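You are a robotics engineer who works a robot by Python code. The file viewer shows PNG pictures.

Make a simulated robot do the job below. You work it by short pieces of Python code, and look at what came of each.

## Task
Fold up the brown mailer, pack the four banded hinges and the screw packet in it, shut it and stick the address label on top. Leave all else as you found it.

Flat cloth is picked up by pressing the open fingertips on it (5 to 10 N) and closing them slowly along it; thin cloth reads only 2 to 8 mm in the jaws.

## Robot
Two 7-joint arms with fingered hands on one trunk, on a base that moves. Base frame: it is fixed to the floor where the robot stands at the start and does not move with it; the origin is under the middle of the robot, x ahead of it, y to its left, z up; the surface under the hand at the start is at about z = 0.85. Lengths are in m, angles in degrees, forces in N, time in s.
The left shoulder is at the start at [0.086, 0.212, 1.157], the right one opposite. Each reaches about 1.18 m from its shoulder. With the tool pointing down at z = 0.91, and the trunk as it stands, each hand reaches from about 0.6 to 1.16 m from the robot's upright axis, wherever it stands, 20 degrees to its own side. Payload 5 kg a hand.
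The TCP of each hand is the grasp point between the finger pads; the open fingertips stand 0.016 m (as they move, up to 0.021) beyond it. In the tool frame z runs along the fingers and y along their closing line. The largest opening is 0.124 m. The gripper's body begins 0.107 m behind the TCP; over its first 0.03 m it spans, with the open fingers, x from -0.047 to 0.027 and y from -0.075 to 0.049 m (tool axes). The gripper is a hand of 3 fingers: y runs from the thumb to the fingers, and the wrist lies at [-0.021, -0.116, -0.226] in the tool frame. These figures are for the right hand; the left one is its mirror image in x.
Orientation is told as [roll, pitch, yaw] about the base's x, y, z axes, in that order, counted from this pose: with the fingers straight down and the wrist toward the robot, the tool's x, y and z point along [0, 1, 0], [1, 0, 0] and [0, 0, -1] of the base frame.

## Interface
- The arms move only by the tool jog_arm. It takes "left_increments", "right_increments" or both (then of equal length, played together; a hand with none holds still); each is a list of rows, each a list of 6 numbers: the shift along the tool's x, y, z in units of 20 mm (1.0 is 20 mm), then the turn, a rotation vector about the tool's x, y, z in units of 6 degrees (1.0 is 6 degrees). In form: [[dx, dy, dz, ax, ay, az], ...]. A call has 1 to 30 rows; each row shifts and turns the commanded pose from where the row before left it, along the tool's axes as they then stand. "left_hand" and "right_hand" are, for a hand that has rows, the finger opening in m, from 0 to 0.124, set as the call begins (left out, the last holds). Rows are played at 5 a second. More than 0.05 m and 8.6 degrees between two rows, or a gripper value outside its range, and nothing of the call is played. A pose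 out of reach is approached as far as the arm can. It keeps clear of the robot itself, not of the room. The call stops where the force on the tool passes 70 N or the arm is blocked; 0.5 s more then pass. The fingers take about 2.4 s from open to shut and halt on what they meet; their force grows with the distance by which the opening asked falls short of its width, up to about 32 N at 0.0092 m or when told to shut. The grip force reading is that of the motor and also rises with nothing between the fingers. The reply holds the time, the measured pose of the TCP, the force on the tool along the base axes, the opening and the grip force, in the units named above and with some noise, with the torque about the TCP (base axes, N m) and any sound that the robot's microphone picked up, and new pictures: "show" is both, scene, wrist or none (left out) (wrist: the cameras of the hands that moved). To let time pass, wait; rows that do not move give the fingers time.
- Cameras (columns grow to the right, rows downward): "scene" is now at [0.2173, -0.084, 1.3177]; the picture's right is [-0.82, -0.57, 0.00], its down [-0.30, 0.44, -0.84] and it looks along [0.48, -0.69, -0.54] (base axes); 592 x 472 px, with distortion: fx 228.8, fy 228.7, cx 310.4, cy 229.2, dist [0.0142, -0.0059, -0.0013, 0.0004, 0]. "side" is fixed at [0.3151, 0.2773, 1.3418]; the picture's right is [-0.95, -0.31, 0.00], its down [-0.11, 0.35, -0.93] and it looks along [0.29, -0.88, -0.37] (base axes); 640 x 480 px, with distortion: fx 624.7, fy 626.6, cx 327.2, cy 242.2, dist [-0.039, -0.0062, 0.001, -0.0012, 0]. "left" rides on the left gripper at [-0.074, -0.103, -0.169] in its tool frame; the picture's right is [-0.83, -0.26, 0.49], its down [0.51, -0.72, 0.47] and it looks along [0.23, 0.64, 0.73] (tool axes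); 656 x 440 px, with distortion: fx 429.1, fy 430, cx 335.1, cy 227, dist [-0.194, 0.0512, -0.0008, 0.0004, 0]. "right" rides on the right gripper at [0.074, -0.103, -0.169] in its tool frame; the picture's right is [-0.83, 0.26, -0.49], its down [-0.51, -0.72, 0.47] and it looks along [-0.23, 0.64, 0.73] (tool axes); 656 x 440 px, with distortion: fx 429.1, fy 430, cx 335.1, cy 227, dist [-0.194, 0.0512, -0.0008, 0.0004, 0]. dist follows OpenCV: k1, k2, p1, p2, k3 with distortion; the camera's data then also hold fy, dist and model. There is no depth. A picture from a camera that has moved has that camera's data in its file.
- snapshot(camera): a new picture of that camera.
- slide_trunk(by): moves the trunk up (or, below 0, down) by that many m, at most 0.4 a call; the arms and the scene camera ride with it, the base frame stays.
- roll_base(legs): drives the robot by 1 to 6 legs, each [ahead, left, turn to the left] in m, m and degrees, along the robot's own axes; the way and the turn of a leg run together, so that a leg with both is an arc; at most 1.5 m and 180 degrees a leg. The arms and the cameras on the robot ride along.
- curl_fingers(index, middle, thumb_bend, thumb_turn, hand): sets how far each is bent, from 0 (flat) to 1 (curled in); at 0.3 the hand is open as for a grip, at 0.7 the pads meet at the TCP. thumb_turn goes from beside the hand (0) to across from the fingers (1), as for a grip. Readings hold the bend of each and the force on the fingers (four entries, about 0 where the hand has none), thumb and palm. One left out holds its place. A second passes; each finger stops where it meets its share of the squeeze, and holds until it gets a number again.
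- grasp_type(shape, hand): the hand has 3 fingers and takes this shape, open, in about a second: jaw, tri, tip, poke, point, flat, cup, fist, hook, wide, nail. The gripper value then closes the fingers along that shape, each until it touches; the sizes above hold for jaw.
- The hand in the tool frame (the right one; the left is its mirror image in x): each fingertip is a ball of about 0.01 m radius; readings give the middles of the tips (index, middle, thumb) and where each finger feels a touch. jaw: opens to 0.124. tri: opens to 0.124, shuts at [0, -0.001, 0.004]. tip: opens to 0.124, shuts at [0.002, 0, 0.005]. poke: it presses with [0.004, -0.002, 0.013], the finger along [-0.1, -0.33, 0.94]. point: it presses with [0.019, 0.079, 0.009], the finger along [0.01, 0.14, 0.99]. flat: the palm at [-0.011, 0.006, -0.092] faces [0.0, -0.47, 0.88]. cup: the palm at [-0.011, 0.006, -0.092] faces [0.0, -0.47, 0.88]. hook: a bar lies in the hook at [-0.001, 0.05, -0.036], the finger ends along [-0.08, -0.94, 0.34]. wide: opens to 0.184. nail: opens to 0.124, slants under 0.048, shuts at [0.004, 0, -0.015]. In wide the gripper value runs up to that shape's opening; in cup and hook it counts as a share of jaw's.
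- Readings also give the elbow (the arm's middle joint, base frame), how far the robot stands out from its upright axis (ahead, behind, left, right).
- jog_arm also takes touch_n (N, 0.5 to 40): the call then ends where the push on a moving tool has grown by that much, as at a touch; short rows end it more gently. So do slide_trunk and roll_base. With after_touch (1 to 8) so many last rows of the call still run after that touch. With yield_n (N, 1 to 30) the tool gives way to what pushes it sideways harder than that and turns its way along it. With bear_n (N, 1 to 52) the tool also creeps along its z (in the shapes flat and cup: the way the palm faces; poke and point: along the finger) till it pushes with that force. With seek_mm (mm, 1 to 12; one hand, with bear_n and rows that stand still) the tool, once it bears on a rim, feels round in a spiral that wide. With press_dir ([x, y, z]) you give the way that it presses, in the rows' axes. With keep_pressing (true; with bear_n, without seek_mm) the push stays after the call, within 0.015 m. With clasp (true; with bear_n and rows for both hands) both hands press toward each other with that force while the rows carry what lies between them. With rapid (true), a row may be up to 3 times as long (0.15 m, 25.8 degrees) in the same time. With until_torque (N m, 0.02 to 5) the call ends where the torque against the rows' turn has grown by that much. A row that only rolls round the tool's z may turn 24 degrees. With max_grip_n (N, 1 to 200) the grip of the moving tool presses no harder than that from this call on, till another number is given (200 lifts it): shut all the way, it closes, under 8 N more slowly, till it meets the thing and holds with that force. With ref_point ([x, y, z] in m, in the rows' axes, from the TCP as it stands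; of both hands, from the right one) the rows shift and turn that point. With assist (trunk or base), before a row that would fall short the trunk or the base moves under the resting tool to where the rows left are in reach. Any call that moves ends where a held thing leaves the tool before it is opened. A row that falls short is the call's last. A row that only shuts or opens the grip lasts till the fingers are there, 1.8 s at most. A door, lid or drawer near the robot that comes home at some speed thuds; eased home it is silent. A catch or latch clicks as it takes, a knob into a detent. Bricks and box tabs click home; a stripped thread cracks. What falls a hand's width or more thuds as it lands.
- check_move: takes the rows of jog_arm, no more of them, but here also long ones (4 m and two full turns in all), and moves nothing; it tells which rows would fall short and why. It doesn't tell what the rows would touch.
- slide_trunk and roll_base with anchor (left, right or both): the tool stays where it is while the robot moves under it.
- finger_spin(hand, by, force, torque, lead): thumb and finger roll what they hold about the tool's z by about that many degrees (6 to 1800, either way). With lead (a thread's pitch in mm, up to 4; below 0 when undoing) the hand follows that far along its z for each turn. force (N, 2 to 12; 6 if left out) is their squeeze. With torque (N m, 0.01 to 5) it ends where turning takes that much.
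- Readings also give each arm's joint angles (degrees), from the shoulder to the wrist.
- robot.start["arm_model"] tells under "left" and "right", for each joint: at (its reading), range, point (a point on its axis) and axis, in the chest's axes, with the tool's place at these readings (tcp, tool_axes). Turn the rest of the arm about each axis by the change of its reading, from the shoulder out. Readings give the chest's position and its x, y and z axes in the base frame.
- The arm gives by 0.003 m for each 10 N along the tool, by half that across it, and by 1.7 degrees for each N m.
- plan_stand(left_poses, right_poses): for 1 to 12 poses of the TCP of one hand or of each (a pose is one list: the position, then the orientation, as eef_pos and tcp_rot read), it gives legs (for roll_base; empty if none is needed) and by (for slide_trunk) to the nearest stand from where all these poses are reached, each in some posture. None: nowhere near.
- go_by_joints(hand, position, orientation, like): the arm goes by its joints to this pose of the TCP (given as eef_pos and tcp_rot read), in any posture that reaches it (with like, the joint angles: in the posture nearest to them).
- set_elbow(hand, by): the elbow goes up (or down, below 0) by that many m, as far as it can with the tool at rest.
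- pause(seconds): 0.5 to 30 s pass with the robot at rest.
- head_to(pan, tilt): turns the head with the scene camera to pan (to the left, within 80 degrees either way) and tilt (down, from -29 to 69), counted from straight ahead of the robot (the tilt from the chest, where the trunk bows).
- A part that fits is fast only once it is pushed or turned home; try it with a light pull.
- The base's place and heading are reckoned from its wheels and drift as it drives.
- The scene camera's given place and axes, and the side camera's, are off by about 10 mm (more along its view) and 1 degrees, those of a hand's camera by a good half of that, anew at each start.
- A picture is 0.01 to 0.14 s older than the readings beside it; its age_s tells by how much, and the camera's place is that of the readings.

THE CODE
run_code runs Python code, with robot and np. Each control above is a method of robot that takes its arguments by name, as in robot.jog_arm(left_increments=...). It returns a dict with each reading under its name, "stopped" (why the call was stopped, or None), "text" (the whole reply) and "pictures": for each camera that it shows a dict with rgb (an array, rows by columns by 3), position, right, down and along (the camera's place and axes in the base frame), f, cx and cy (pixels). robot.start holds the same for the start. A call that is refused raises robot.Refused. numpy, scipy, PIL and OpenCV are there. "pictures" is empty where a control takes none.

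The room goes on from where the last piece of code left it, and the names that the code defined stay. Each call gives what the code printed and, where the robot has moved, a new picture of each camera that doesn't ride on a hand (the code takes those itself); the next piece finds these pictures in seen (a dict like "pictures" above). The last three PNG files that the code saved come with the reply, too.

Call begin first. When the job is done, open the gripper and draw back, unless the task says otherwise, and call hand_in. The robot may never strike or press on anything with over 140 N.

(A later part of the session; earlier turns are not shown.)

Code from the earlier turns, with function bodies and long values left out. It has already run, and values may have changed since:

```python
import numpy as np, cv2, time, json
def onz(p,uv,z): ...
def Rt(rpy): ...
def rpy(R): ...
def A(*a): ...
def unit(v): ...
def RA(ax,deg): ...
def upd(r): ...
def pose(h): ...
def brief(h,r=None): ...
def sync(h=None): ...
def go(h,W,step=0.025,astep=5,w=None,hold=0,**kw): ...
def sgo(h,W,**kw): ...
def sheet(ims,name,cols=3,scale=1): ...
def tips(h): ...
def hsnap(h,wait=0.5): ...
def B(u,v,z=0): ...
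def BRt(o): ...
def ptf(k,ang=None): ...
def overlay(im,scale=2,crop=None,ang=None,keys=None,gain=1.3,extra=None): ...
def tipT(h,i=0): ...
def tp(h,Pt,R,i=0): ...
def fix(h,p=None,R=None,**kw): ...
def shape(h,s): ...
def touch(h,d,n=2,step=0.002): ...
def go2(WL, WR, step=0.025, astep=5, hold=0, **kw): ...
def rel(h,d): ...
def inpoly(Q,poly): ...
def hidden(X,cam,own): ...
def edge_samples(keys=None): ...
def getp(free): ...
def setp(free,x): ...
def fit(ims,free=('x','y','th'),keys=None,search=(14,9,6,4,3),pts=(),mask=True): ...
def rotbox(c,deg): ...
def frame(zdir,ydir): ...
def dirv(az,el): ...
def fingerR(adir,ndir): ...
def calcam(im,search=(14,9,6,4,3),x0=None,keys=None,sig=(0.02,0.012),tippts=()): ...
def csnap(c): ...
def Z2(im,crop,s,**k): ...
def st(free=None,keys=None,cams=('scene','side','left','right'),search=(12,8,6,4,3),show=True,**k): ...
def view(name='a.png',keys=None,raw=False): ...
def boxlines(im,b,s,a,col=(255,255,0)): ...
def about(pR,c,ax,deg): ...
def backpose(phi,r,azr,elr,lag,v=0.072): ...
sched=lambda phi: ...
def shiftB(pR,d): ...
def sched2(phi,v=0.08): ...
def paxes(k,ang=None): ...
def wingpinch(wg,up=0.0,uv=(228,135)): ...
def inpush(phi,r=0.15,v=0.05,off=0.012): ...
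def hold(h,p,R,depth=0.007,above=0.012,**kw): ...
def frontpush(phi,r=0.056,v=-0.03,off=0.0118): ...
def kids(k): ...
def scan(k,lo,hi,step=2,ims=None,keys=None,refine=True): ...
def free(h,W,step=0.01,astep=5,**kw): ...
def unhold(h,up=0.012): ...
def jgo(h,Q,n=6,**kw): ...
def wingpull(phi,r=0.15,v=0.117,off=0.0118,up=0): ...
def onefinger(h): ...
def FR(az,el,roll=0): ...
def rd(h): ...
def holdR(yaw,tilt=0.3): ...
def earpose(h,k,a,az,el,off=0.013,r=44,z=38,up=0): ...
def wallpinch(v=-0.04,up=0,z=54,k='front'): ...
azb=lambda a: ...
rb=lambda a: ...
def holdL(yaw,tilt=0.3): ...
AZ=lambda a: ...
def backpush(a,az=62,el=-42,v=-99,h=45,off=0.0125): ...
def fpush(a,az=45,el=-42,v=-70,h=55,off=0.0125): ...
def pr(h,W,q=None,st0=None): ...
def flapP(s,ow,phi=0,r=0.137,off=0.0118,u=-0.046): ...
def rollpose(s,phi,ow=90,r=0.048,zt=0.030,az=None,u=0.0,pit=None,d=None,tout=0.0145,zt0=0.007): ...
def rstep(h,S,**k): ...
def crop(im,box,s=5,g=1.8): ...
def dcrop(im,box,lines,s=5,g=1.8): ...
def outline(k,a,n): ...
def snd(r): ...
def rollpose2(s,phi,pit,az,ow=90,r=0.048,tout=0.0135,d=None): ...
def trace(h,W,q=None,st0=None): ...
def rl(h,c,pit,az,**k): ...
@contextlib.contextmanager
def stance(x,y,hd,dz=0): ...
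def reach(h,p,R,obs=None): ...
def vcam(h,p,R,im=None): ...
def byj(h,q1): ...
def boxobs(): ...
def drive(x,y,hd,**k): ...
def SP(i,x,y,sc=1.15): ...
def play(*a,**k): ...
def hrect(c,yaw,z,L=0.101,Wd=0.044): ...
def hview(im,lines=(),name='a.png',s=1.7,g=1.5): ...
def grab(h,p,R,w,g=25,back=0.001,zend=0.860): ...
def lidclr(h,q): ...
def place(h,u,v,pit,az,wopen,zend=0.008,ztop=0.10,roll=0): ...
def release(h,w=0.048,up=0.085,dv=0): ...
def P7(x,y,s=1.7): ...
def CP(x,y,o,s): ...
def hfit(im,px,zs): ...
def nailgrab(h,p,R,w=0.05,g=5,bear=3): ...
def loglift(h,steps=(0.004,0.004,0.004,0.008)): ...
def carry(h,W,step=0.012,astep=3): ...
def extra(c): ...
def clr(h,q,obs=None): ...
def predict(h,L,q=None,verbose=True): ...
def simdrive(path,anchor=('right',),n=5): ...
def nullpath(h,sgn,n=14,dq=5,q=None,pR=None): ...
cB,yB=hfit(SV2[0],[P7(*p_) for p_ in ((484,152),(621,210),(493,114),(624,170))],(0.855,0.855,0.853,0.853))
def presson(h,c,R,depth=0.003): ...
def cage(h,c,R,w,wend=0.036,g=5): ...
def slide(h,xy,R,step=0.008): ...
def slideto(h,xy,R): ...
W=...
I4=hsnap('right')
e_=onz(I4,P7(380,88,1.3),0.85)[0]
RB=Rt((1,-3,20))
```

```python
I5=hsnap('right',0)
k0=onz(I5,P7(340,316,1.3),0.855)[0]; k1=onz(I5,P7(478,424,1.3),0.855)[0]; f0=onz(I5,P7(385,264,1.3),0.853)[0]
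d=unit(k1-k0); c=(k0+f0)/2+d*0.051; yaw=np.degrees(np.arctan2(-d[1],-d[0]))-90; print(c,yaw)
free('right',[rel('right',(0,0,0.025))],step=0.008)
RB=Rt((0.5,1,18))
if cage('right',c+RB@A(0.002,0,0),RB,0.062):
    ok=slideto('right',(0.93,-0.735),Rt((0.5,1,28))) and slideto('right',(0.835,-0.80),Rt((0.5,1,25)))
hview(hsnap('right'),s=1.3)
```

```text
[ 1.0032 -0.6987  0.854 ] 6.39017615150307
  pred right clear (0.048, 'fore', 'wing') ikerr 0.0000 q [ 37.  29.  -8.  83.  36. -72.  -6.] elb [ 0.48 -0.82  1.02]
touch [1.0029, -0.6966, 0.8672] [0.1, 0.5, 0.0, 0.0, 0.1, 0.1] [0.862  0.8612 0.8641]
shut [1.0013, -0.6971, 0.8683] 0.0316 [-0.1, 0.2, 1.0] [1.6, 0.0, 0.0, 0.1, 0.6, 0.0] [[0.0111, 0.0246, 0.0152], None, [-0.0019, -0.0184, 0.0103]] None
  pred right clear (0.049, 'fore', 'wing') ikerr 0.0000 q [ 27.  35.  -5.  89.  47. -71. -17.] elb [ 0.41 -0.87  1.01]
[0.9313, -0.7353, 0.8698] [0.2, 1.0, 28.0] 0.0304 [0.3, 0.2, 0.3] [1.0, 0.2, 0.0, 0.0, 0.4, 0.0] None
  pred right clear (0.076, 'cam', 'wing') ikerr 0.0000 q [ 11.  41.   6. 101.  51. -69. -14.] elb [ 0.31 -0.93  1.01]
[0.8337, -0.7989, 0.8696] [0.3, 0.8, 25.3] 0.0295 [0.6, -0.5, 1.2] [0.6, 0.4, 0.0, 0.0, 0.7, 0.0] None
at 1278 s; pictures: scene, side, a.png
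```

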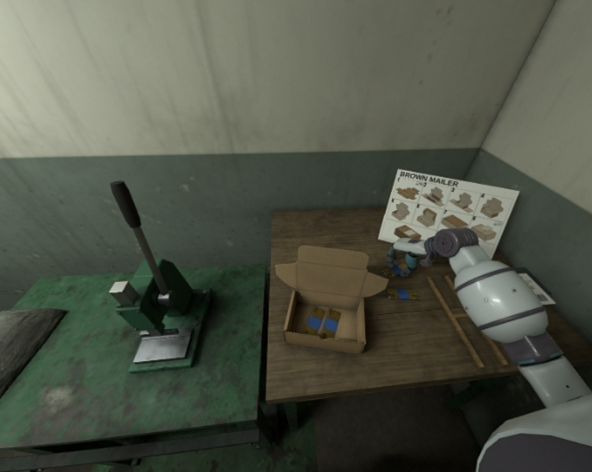

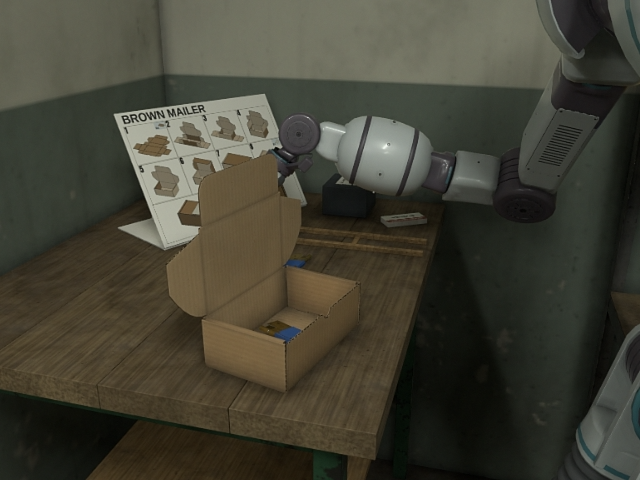

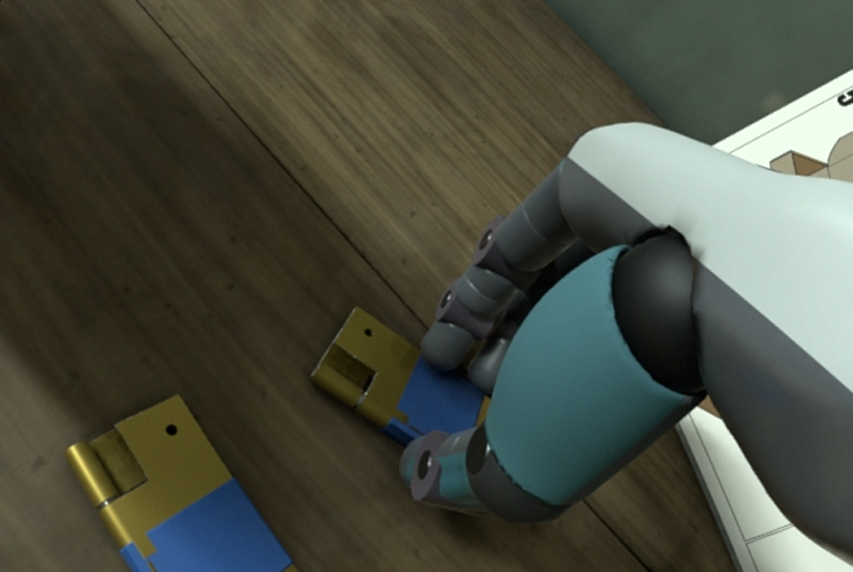

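```python
r=go('right',[rel('right',(0,0,0.001))],w=0.055,hold=3,quiet=True)
free('right',[rel('right',(0,0,0.04))],step=0.008)
sgo('right',[(A(0.76,-0.87,1.02),Rt((0,0,5)))],step=0.02,hold=1,quiet=True); brief('right')
Q=simdrive([(0.15,-0.22,8),(0.13,-0.21,-14)])
with stance(0.13,-0.21,-14):
    trace('right',[(A(0.73,-0.795,0.90),Rt((0,0,-3))),(A(0.73,-0.795,0.847),Rt((0,0,-3))),(A(0.68,-0.79,0.885),Rt((0,0,20))),(B(-0.01,-0.23,0.04),BRt((0,0,60))),(B(-0.01,-0.21,0.085),BRt((0,0,70))),(B(0,0.03,0.085),BRt((0,0,76))),(B(0,0.03,0.01),BRt((0,0,76))),(B(-0.04,-0.20,0.135),BRt((0,3,45))),(A(0.835,-0.803,0.9),Rt((0,0,15))),(A(0.835,-0.803,0.847),Rt((0,0,15))),(A(0.6,-0.9,0.95),Rt((0,0,-20))),(A(0.58,-1.107,0.867),Rt((0,0,-52)))],q=Q['right'])
```

```text
pred right clear (0.101, 'cam', 'wing') ikerr 0.0000 q [  1.  46.  24. 120.  48. -83.   9.] elb [ 0.26 -0.98  1.05]
right pos [0.7624, -0.87, 1.0187] rot [0.3, 0.3, 5.0] F [-0.2, 0.5, -0.8] w 0.0532 ff [0.0, 0.0, 0.0, 0.1, 0.0, 0.0] elb [0.2607, -0.9733, 1.0422] q [2.0, 45.4, 24.1, 119.4, 47.6, -83.4, 8.6] 
(0.15, -0.22, 8) err 0.0000
    left (0.302, 'cam', 'sack') [-21.  23.  61. 130.  29. -96.   2.] tcp [0.24 0.49 0.98] elb [-0.09  0.18  0.99]
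    right (0.104, 'upper', 'shelf') [  1.  51.  36.  97.  59. -78. -13.] tcp [ 0.76 -0.87  1.02] elb [ 0.24 -0.81  1.09]
(0.13, -0.21, -14) err 0.0001
    left (0.225, 'fore', 'sack') [-21.  23.  61. 130.  29. -96.   2.] tcp [0.48 0.42 0.98] elb [0.05 0.25 0.99]
    right (0.101, 'upper', 'shelf') [ 44.  44. -10.  82.  56. -76. -16.] tcp [ 0.76 -0.87  1.02] elb [ 0.24 -0.79  1.1 ]
   [141.0, -271.0, 48.0] (0.043, 'cam', 'wing') 0.0 [29.0, 40.0, -10.0, 92.0, 43.0, -68.0, -1.0] [0.18, -0.75, 1.04]
   [141.0, -271.0, -5.0] (0.039, 'cam', 'wing') 0.0 [28.0, 38.0, -11.0, 88.0, 42.0, -63.0, -4.0] [0.18, -0.74, 1.02]
   [91.0, -275.0, 33.0] (0.036, 'upper', 'shelf') 0.0 [26.0, 46.0, -10.0, 91.0, 64.0, -67.0, -27.0] [0.14, -0.78, 1.06]
   [-10.0, -230.0, 40.0] (-0.013, 'upper', 'shelf') 0.0 [18.0, 52.0, -9.0, 100.0, 81.0, -74.0, -51.0] [0.09, -0.8, 1.08]
   [-10.0, -210.0, 85.0] (-0.011, 'upper', 'shelf') 0.0 [24.0, 52.0, -12.0, 101.0, 85.0, -81.0, -56.0] [0.12, -0.81, 1.09]
   [-0.0, 30.0, 85.0] (0.005, 'upper', 'shelf') 0.0 [34.0, 37.0, -28.0, 110.0, 70.0, -82.0, -39.0] [0.22, -0.73, 1.03]
   [-0.0, 30.0, 10.0] (0.022, 'wrist', 'lid') 0.0 [30.0, 35.0, -30.0, 105.0, 68.0, -77.0, -45.0] [0.2, -0.72, 1.01]
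   [-40.0, -200.0, 135.0] (-0.038, 'upper', 'shelf') 0.0 [15.0, 56.0, -4.0, 116.0, 73.0, -75.0, -23.0] [0.07, -0.82, 1.11]
   [245.0, -259.0, 48.0] (-0.029, 'upper', 'shelf') 0.0 [48.0, 35.0, -20.0, 68.0, 57.0, -66.0, -29.0] [0.3, -0.74, 1.08]
   [245.0, -259.0, -5.0] (0.064, 'cam', 'wing') 0.0 [46.0, 33.0, -20.0, 63.0, 57.0, -62.0, -32.0] [0.3, -0.73, 1.07]
   [33.0, -398.0, 98.0] (-0.024, 'upper', 'shelf') 0.0 [12.0, 54.0, 4.0, 103.0, 46.0, -68.0, 15.0] [0.05, -0.81, 1.09]
   [51.0, -605.0, 15.0] (-0.022, 'upper', 'shelf') 0.0 [22.0, 49.0, 4.0, 75.0, 30.0, -62.0, 27.0] [0.11, -0.8, 1.08]
at 1283 s; pictures: scene, side
```

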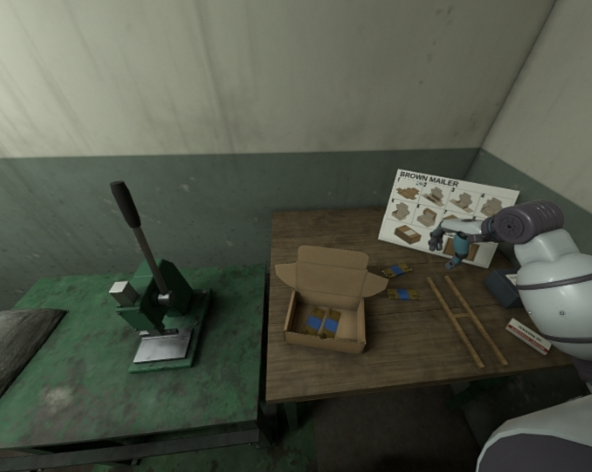

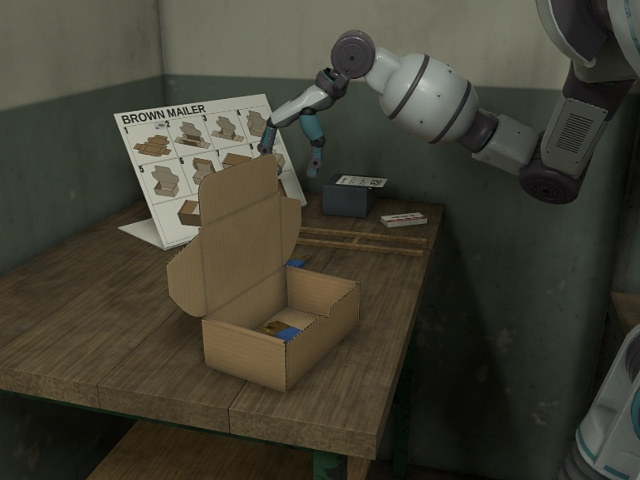

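```python
drive(0.14,-0.20,8,anchor='right'); drive(0.12,-0.19,-17,anchor='right')
nullpath('right',1,9);
```

```text
base [0.1397, -0.2068, 8.2] None ['stops so far: 2']
right pos [0.7621, -0.874, 1.0177] rot [0.3, 0.4, 5.1] F [-0.3, -0.2, -0.6] w 0.0532 ff [0.1, 0.0, 0.0, 0.1, 0.0, 0.0] elb [0.2491, -0.7986, 1.093] q [4.1, 52.6, 33.5, 92.2, 60.3, -77.5, -15.1] 
base [0.1226, -0.1867, -16.3] None ['stops so far: 2']
right pos [0.7678, -0.8678, 1.019] rot [0.2, 0.1, 5.5] F [0.8, 0.3, -0.7] w 0.0532 ff [0.1, 0.0, 0.0, 0.0, 0.0, 0.1] elb [0.2588, -0.7509, 1.1099] q [50.8, 38.1, -11.9, 73.4, 53.4, -77.2, -22.1] 
    1 [ 50.  34.  -6.  73.  48. -81. -25.] [ 0.28 -0.73  1.09] (0.171, 'cam', 'wing') 0.0
    1 [ 50.  30.   0.  73.  43. -84. -28.] [ 0.29 -0.71  1.08] (0.171, 'fore', 'wing') 0.0
    1 [ 50.  26.   6.  73.  38. -87. -31.] [ 0.31 -0.69  1.07] (0.16, 'fore', 'wing') 0.0
    1 [ 51.  22.  12.  73.  32. -89. -35.] [ 0.33 -0.66  1.06] (0.149, 'fore', 'wing') 0.0
    1 [ 52.  18.  17.  73.  27. -91. -39.] [ 0.35 -0.64  1.06] (0.139, 'fore', 'wing') 0.0
    1 [ 53.  14.  23.  73.  21. -93. -43.] [ 0.37 -0.62  1.06] (0.129, 'fore', 'wing') 0.0
    1 [ 55.  10.  28.  73.  15. -95. -47.] [ 0.39 -0.59  1.07] (0.121, 'fore', 'wing') 0.0
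    1 [ 57.   7.  34.  73.   9. -95. -52.] [ 0.41 -0.57  1.08] (0.115, 'fore', 'wing') 0.0
    1 [ 60.   4.  39.  73.   3. -96. -56.] [ 0.43 -0.55  1.09] (0.11, 'fore', 'wing') 0.0
at 1293 s; pictures: scene, side
```

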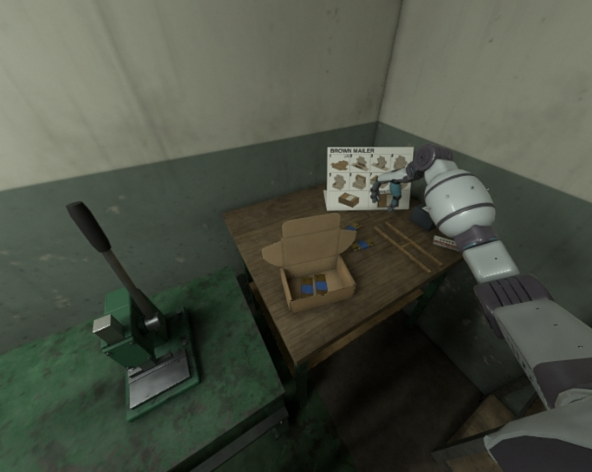

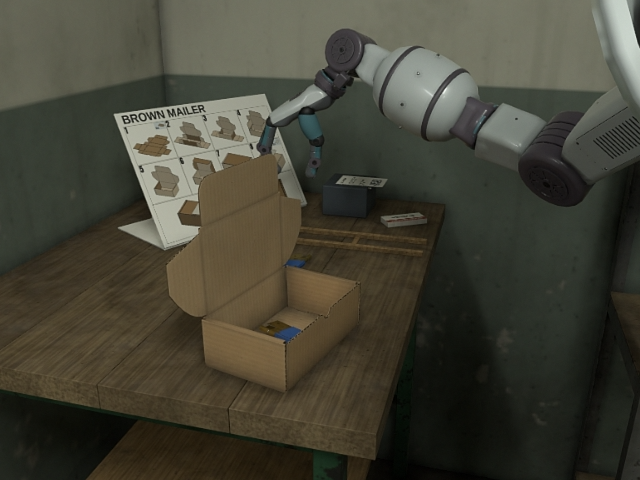

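```python
upd(robot.set_elbow(hand='right',by=-0.055)); sync(); brief('right')
shape('right','nail')
V=[(A(0.74,-0.86,0.975),Rt((0,10,0))),(B(-0.04,-0.21,0.135),BRt((0,3,45)))]
sgo('right',V[:1],step=0.02,w=0.05,hold=5,quiet=True); I6=hsnap('right')
sgo('right',V[1:],step=0.02,hold=2,quiet=True); st(show=False,cams=('scene','right'))
fit([IM['right']],['x','y','th'],['owL','owR','front','back','lid','stL','stR','iwL','base'],search=(10,8,6,4,3))
sheet([np.clip(I6['rgb']*1.6,0,255).astype('u1'),overlay(IM['right'],1)],'a.png',1,1.7)
```

```text
right pos [0.7676, -0.8678, 1.0186] rot [0.3, 0.0, 5.5] F [-0.2, 0.1, 0.2] w 0.0534 ff [0.0, 0.0, 0.0, 0.0, 0.1, 0.0] elb [0.3103, -0.6819, 1.068] q [50.0, 25.7, 6.4, 73.3, 37.6, -86.8, -31.6] 
right nail [[0.0013, 0.0685, 0.0043], [-0.0133, -0.004, -0.0566], [-0.0005, -0.0731, 0.0017]]
  pred right clear (0.136, 'cam', 'wing') ikerr 0.0000 q [ 48.  26.   3.  74.  32. -91. -25.] elb [ 0.3  -0.68  1.06]
  pred right clear (0.133, 'cam', 'wing') ikerr 0.0000 q [  24.   27.   12.  110.   56. -104.  -40.] elb [ 0.15 -0.65  0.97]
fit n 189 med 0.92 {'x': 638.2, 'y': -498.2, 'th': -11.3} inT [28.2 94.3]
at 1301 s; pictures: scene, side, a.png
```

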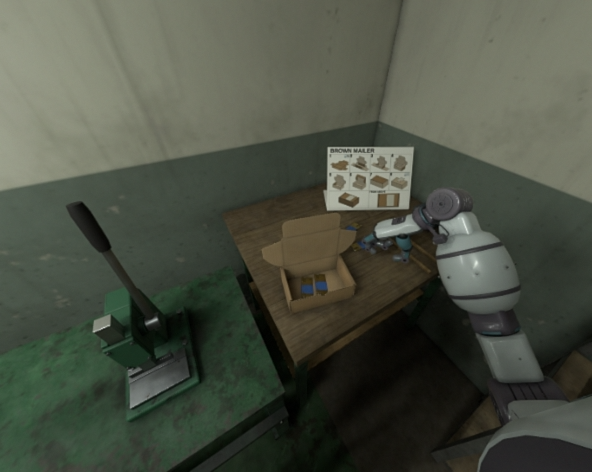

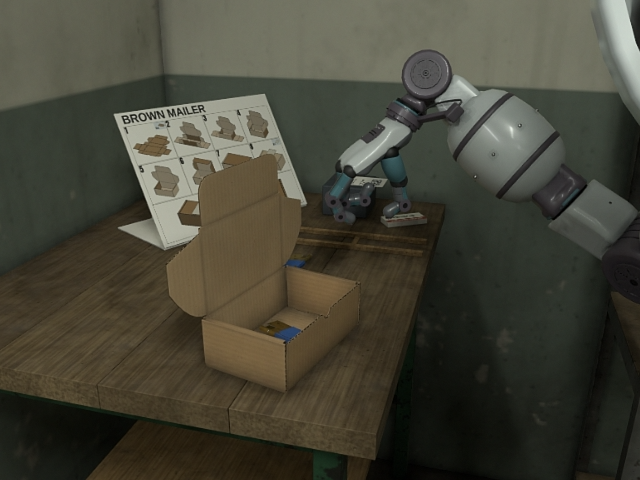

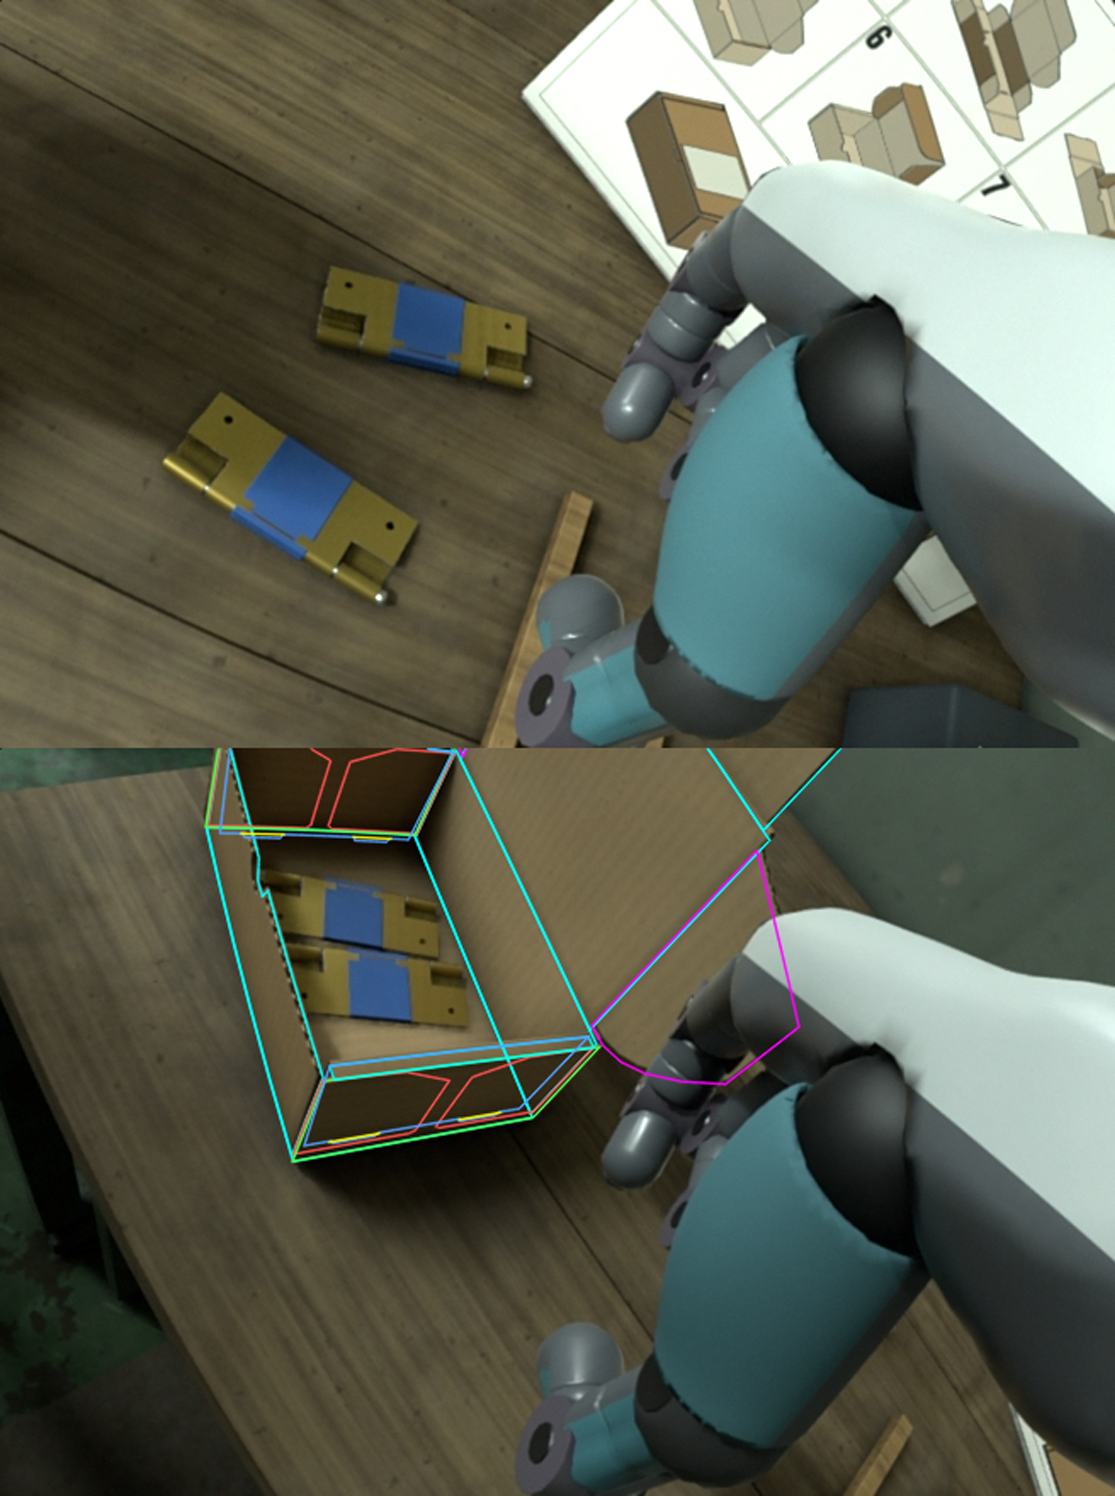

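```python
import inspect
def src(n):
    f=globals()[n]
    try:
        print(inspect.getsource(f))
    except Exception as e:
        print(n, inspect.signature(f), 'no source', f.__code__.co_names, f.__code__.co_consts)
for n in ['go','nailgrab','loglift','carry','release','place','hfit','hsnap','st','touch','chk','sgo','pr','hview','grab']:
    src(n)
```

```text
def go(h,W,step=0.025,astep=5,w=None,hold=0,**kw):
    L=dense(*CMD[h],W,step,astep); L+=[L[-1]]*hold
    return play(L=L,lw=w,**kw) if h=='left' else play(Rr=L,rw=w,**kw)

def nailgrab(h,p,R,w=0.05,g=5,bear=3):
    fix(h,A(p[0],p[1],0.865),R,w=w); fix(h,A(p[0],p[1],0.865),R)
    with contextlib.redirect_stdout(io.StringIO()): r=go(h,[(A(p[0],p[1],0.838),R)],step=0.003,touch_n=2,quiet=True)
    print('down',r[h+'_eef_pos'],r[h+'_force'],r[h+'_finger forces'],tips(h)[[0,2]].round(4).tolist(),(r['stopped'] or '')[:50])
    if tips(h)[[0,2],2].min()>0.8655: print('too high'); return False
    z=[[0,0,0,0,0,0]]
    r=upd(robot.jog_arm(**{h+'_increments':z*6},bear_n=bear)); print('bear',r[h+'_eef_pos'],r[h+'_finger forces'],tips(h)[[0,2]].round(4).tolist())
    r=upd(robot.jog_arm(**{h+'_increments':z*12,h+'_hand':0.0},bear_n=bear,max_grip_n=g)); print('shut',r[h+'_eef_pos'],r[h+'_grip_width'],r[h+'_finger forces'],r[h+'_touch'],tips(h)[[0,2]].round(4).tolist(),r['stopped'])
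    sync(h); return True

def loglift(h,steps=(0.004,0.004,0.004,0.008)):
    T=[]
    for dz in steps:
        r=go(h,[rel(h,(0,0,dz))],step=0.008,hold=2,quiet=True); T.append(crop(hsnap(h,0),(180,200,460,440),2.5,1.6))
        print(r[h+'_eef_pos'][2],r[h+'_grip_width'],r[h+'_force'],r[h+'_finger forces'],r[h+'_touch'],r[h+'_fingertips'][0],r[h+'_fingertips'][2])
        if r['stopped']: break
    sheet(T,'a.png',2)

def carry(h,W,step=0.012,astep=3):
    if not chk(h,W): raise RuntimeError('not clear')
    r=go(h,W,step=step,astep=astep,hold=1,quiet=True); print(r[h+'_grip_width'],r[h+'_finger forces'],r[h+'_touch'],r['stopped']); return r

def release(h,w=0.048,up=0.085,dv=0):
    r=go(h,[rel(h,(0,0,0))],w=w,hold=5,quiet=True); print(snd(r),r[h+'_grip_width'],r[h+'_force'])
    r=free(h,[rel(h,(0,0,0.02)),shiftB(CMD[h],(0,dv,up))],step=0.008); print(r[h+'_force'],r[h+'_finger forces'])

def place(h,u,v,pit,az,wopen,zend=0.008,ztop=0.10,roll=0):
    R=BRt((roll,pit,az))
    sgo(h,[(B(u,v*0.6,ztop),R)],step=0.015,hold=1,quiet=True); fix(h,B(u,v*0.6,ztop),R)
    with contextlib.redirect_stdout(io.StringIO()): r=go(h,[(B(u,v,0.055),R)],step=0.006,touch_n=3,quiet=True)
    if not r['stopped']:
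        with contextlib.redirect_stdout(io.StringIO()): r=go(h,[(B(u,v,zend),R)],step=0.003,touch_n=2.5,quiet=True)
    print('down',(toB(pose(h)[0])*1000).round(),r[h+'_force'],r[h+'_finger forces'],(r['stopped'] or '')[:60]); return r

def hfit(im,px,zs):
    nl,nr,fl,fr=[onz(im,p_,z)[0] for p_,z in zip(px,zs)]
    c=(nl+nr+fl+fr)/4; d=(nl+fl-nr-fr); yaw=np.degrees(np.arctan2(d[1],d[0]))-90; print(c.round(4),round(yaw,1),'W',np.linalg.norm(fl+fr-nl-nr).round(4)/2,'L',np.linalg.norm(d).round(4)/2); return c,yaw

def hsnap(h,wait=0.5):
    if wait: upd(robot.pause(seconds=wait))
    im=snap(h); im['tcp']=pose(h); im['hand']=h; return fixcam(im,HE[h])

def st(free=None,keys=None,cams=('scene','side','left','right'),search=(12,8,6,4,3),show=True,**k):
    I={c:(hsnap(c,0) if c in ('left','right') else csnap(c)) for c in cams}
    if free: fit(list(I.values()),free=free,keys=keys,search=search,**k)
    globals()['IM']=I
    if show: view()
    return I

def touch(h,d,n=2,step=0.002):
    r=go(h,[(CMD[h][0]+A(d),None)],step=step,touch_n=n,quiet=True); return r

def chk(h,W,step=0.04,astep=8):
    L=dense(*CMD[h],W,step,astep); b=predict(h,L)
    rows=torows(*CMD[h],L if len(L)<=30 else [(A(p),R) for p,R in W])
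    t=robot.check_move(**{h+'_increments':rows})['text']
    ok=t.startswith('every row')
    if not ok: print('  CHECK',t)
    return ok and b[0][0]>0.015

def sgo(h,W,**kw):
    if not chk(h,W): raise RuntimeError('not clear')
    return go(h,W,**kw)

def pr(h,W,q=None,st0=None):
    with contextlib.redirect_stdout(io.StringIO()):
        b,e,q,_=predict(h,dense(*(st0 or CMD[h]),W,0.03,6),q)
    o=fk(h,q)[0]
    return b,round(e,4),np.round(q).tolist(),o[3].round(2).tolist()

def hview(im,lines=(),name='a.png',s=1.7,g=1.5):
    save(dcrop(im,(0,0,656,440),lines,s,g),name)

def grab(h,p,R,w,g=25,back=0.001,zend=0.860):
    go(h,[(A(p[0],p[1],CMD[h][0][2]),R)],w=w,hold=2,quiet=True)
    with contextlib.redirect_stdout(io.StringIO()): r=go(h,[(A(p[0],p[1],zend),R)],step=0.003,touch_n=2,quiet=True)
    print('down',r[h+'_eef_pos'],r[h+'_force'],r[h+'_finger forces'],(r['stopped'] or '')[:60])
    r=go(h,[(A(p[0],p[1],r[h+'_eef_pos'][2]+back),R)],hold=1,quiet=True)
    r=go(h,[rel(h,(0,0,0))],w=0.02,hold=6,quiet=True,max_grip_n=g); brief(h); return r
at 1301 s; pictures: none, as the robot has not moved
```

```python
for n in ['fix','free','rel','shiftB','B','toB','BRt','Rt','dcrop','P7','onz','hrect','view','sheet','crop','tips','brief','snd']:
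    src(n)
I6=hsnap('right',0.5); hview(I6)
print(pose('right')[0], rpy(pose('right')[1]))
```

```text
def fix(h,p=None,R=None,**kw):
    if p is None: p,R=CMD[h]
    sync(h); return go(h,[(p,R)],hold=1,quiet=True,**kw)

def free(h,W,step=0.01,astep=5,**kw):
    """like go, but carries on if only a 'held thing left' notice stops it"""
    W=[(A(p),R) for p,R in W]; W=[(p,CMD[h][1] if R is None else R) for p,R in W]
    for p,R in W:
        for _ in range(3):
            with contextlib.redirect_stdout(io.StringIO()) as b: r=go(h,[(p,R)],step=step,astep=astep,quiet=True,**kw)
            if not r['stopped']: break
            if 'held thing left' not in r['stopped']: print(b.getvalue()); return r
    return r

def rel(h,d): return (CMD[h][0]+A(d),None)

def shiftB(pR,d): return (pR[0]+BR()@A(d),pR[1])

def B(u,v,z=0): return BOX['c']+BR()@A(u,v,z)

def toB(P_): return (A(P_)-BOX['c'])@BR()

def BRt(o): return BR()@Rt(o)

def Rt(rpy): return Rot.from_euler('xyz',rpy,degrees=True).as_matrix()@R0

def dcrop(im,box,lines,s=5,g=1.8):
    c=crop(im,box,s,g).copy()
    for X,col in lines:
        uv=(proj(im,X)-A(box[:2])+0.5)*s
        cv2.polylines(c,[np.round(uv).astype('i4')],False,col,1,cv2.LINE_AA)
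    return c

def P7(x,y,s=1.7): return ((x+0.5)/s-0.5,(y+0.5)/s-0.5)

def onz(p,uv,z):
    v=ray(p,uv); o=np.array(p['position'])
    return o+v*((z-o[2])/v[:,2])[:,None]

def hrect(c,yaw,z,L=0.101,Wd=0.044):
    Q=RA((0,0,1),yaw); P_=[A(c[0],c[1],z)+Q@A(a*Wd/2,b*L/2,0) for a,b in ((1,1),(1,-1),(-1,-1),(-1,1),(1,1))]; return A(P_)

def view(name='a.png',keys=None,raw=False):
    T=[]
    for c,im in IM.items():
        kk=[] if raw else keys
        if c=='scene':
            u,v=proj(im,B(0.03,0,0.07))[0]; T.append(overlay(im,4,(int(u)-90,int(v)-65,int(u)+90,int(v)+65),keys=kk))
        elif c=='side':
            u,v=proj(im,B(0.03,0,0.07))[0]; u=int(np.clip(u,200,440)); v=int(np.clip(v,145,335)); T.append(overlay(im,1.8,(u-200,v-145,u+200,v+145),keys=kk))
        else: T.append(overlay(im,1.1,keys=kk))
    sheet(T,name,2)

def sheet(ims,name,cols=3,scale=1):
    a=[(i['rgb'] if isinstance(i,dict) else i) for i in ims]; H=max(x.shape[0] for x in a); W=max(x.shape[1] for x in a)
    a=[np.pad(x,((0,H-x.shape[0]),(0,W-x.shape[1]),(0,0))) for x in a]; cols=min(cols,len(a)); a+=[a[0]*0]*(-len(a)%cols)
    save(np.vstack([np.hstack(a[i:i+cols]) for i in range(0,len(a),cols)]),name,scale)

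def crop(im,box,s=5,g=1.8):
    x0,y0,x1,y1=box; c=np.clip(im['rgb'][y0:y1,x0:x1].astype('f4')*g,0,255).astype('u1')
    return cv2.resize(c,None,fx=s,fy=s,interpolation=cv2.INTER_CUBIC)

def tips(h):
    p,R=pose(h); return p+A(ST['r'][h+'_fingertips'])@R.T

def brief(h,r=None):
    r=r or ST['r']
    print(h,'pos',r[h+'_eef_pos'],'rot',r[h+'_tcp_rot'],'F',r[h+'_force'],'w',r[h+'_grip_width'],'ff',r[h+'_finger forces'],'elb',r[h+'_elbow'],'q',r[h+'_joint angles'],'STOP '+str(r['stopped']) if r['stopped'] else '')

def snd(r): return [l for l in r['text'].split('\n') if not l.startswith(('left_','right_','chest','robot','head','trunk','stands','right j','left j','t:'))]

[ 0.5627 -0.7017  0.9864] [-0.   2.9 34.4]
at 1301 s; pictures: scene, side, a.png
```

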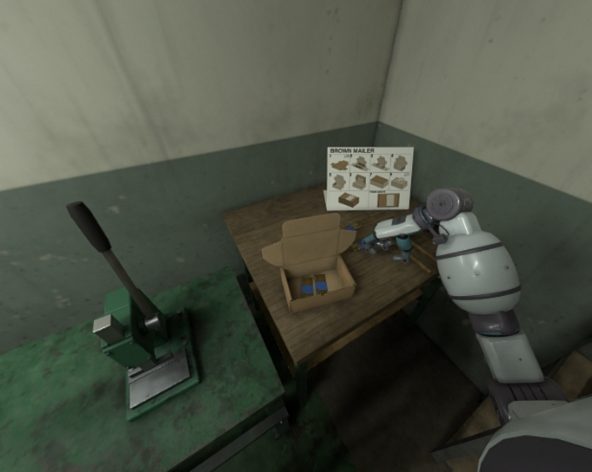

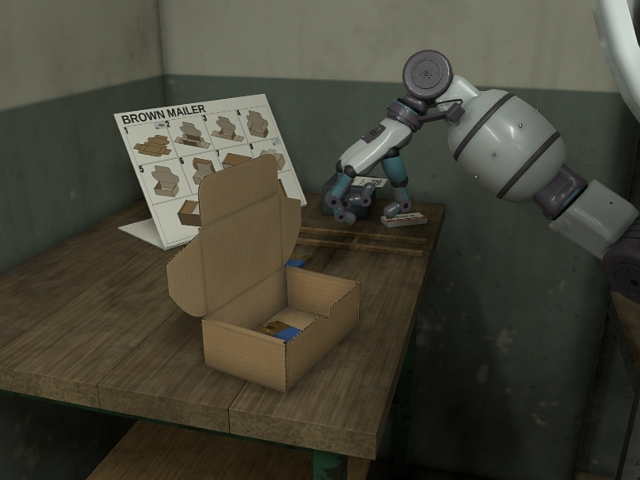

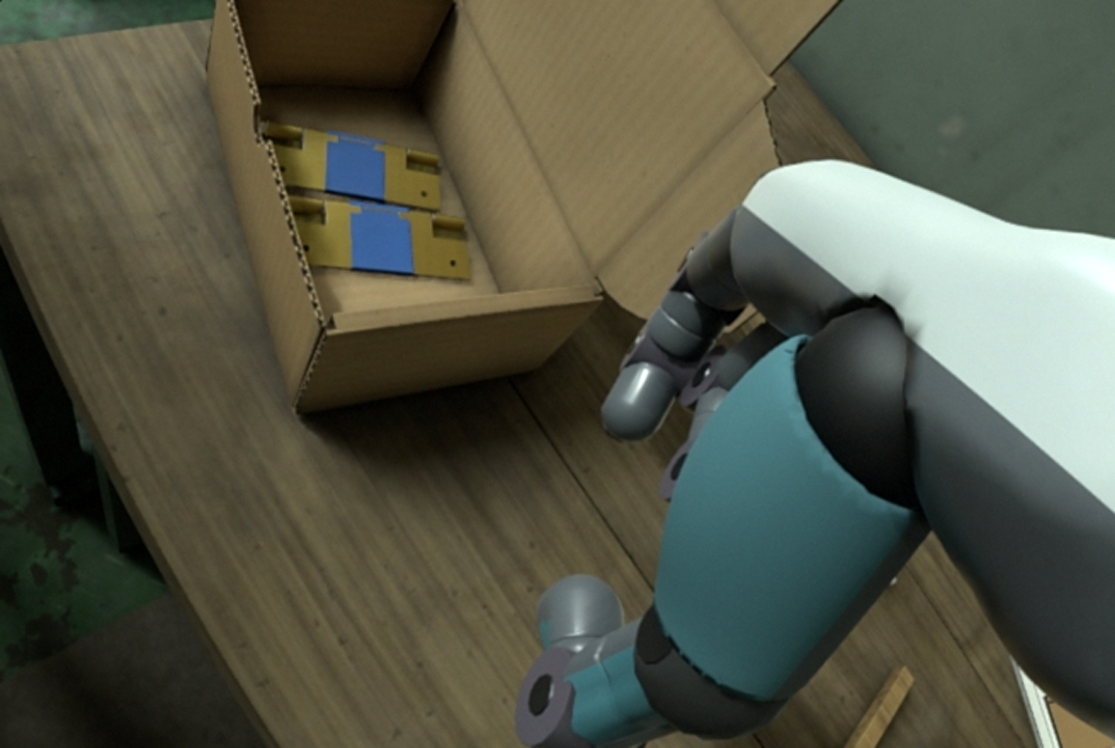

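```python
sync('right')
W=[(A(0.58,-0.78,0.985),Rt((0,3,15))),(A(0.70,-0.84,0.93),Rt((0,-1.5,-3)))]
print(pr('right',W))
sgo('right',W,step=0.015,hold=1)
I7=hsnap('right',0.6); hview(I7,[(hrect((0.73,-0.79),-3,0.854),(255,0,0)),(hrect((0.835,-0.80),17,0.854),(255,0,0))])
```

```text
((0.105, 'cam', 'wing'), np.float64(0.0), [33.0, 27.0, 8.0, 87.0, 37.0, -79.0, -21.0], [0.21, -0.66, 1.0])
  pred right clear (0.105, 'cam', 'wing') ikerr 0.0000 q [ 33.  27.   8.  87.  37. -79. -21.] elb [ 0.21 -0.66  1.  ]
right pos [0.701, -0.8412, 0.9333] rot [-0.2, -1.3, -3.1] F [-1.1, 0.9, 0.0] w 0.0501 ff [0.0, 0.0, 0.0, 0.1, 0.0, 0.0] elb [0.2098, -0.6676, 0.9998] q [33.3, 27.4, 7.2, 87.3, 37.2, -78.8, -20.3] 
   err mm [ 1.  -1.2  3.3] deg [-0.2  0.2 -0.1]
at 1305 s; pictures: scene, side, a.png
```

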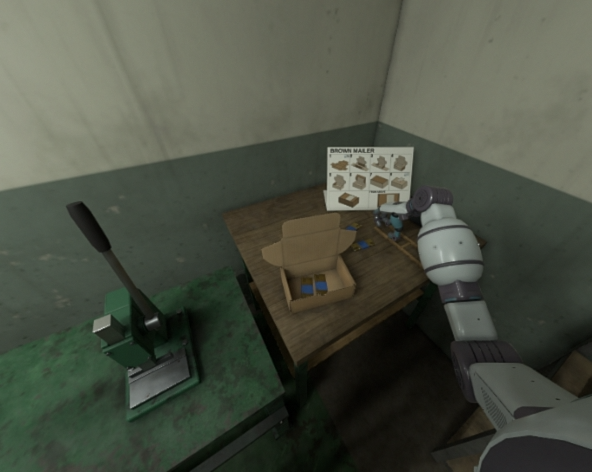

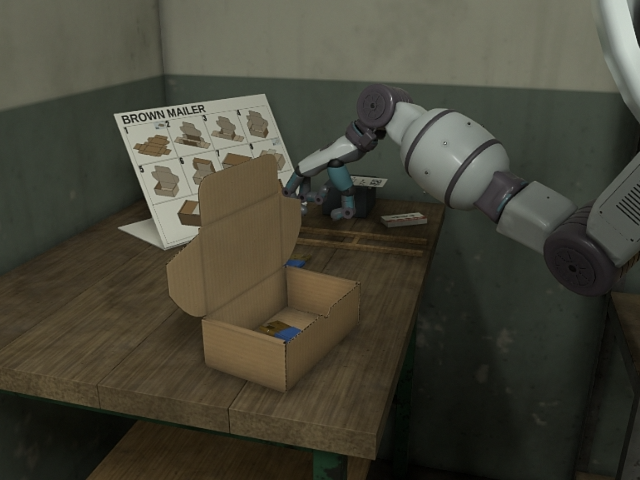

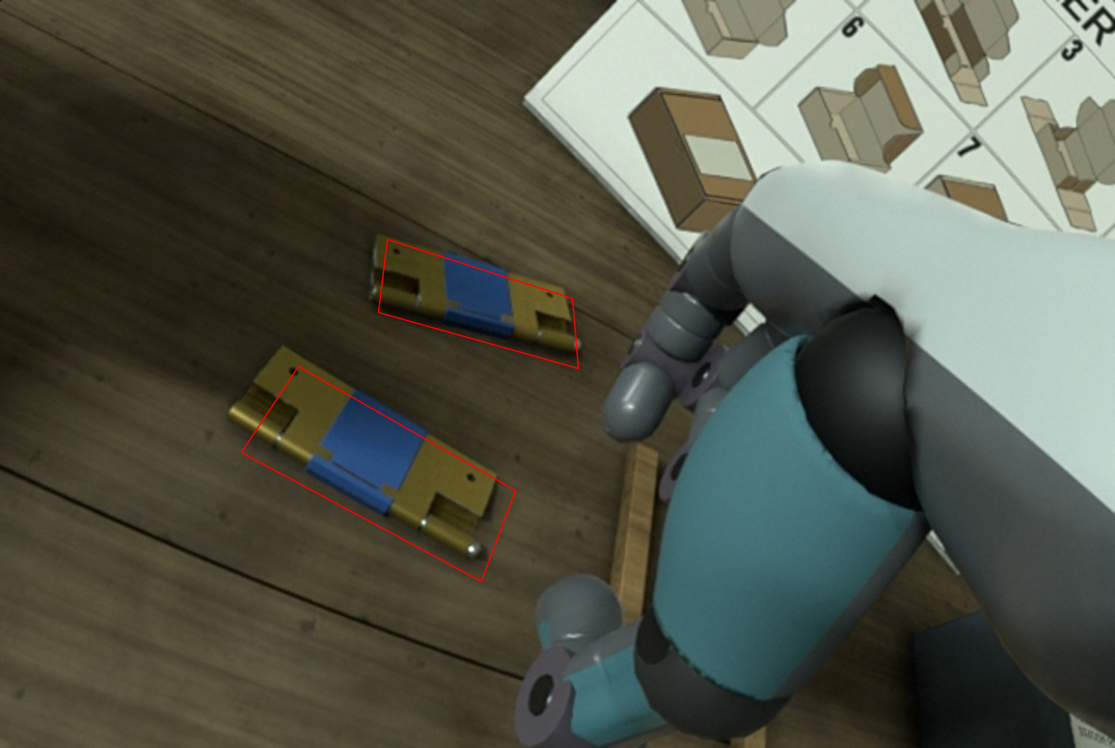

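```python
cA,yA=hfit(I7,[P7(*p) for p in [(228,415),(466,557),(282,347),(497,477)]],(0.855,0.855,0.853,0.853))
cB,yB=hfit(I7,[P7(*p) for p in [(369,298),(573,354),(378,235),(570,293)]],(0.855,0.855,0.853,0.853))
Rn=RA((0,0,1),yA); pn=cA-Rn@A(0.003,-0.0005,0); R=Rt((0,-1.5,yA))
sgo('right',[(A(pn[0],pn[1],0.885),R)],step=0.012,hold=1,quiet=True); fix('right',A(pn[0],pn[1],0.885),R)
I8=hsnap('right',0.6); tp_=tips('right'); print(tp_.round(4))
hview(I8,[(hrect(cA,yA,0.854),(255,0,0))]+[(A([t,[t[0],t[1],0.85]]),(0,255,0)) for t in tp_[[0,2]]])
```

```text
[ 0.7359 -0.7809  0.854 ] -5.0 W 0.0398 L 0.1023
[ 0.8382 -0.796   0.854 ] 18.1 W 0.041 L 0.104
  pred right clear (0.025, 'cam', 'wing') ikerr 0.0000 q [ 32.  22.   4.  87.  31. -74. -16.] elb [ 0.22 -0.63  0.98]
[[ 0.7686 -0.7812  0.9003]
 [ 0.7271 -0.7941  0.9426]
 [ 0.6975 -0.776   0.9001]]
at 1309 s; pictures: scene, side, a.png
```

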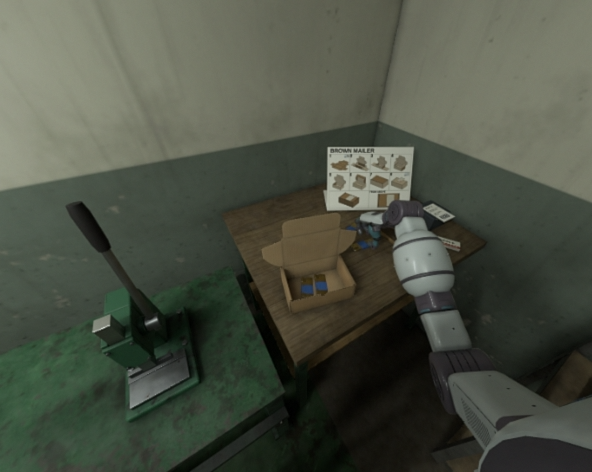

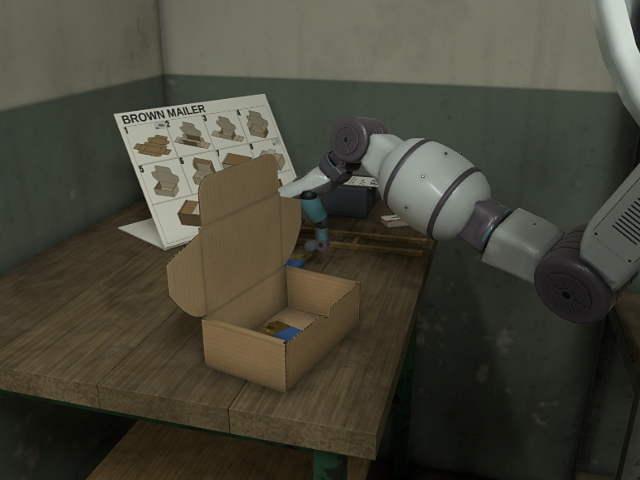

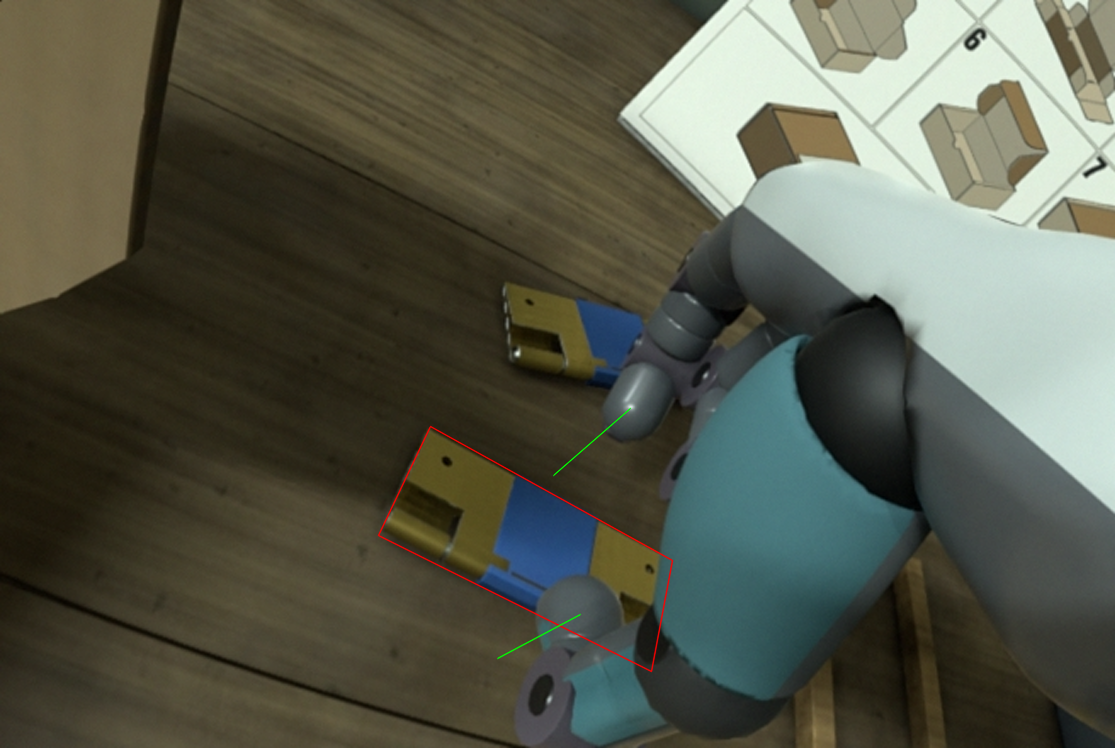

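```python
pn2=pn+A(0,-0.002,0)
ok=nailgrab('right',pn2,R,bear=4)
if ok: loglift('right')
```

```text
down [0.7305, -0.7817, 0.8471] [-0.1, 0.1, 1.6] [0.0, 0.1, 0.0, 0.0, 1.4, 0.0] [[0.7651, -0.7813, 0.8613], [0.694, -0.7763, 0.8611]] stopped in row 7 (right hand): the force on the to
bear [0.7304, -0.7817, 0.847] [0.6, 0.0, 0.1, 0.0, 2.0, 0.1] [[0.765, -0.7813, 0.8611], [0.6944, -0.7753, 0.8604]]
shut [0.7309, -0.7818, 0.8433] 0.0381 [5.6, 0.1, 0.0, 0.0, 3.6, 0.0] [[0.0017, 0.0237, -0.0061], None, [0.0023, -0.0207, -0.0116]] [[0.7603, -0.78, 0.8602], [0.7034, -0.7771, 0.8591]] None
0.8468 0.0369 [0.3, 0.6, -1.2] [3.0, 0.0, 0.0, 0.0, 2.8, 0.0] [[-0.0029, 0.0229, -0.006], None, [0.0021, -0.017, -0.0136]] [0.0031, 0.0299, -0.0134] [0.003, -0.0269, -0.0169]
0.8506 0.0369 [0.0, 0.2, -0.6] [3.0, 0.1, 0.0, 0.0, 2.7, 0.0] [[-0.0024, 0.0249, -0.0056], None, [0.0024, -0.0177, -0.013]] [0.0031, 0.0299, -0.0134] [0.003, -0.0269, -0.0169]
0.8567 0.0369 [-1.0, 0.3, -1.4] [2.9, 0.0, 0.0, 0.1, 2.7, 0.0] [[-0.0015, 0.024, -0.0056], None, [0.0019, -0.0179, -0.013]] [0.0031, 0.0299, -0.0134] [0.003, -0.0269, -0.0169]
0.8628 0.0369 [-0.9, 1.3, 0.2] [3.1, 0.0, 0.1, 0.1, 2.8, 0.0] [[-0.0028, 0.0244, -0.0059], None, [0.0023, -0.0179, -0.0127]] [0.0031, 0.0299, -0.0134] [0.003, -0.0269, -0.0169]
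at 1320 s; pictures: scene, side, a.png
```

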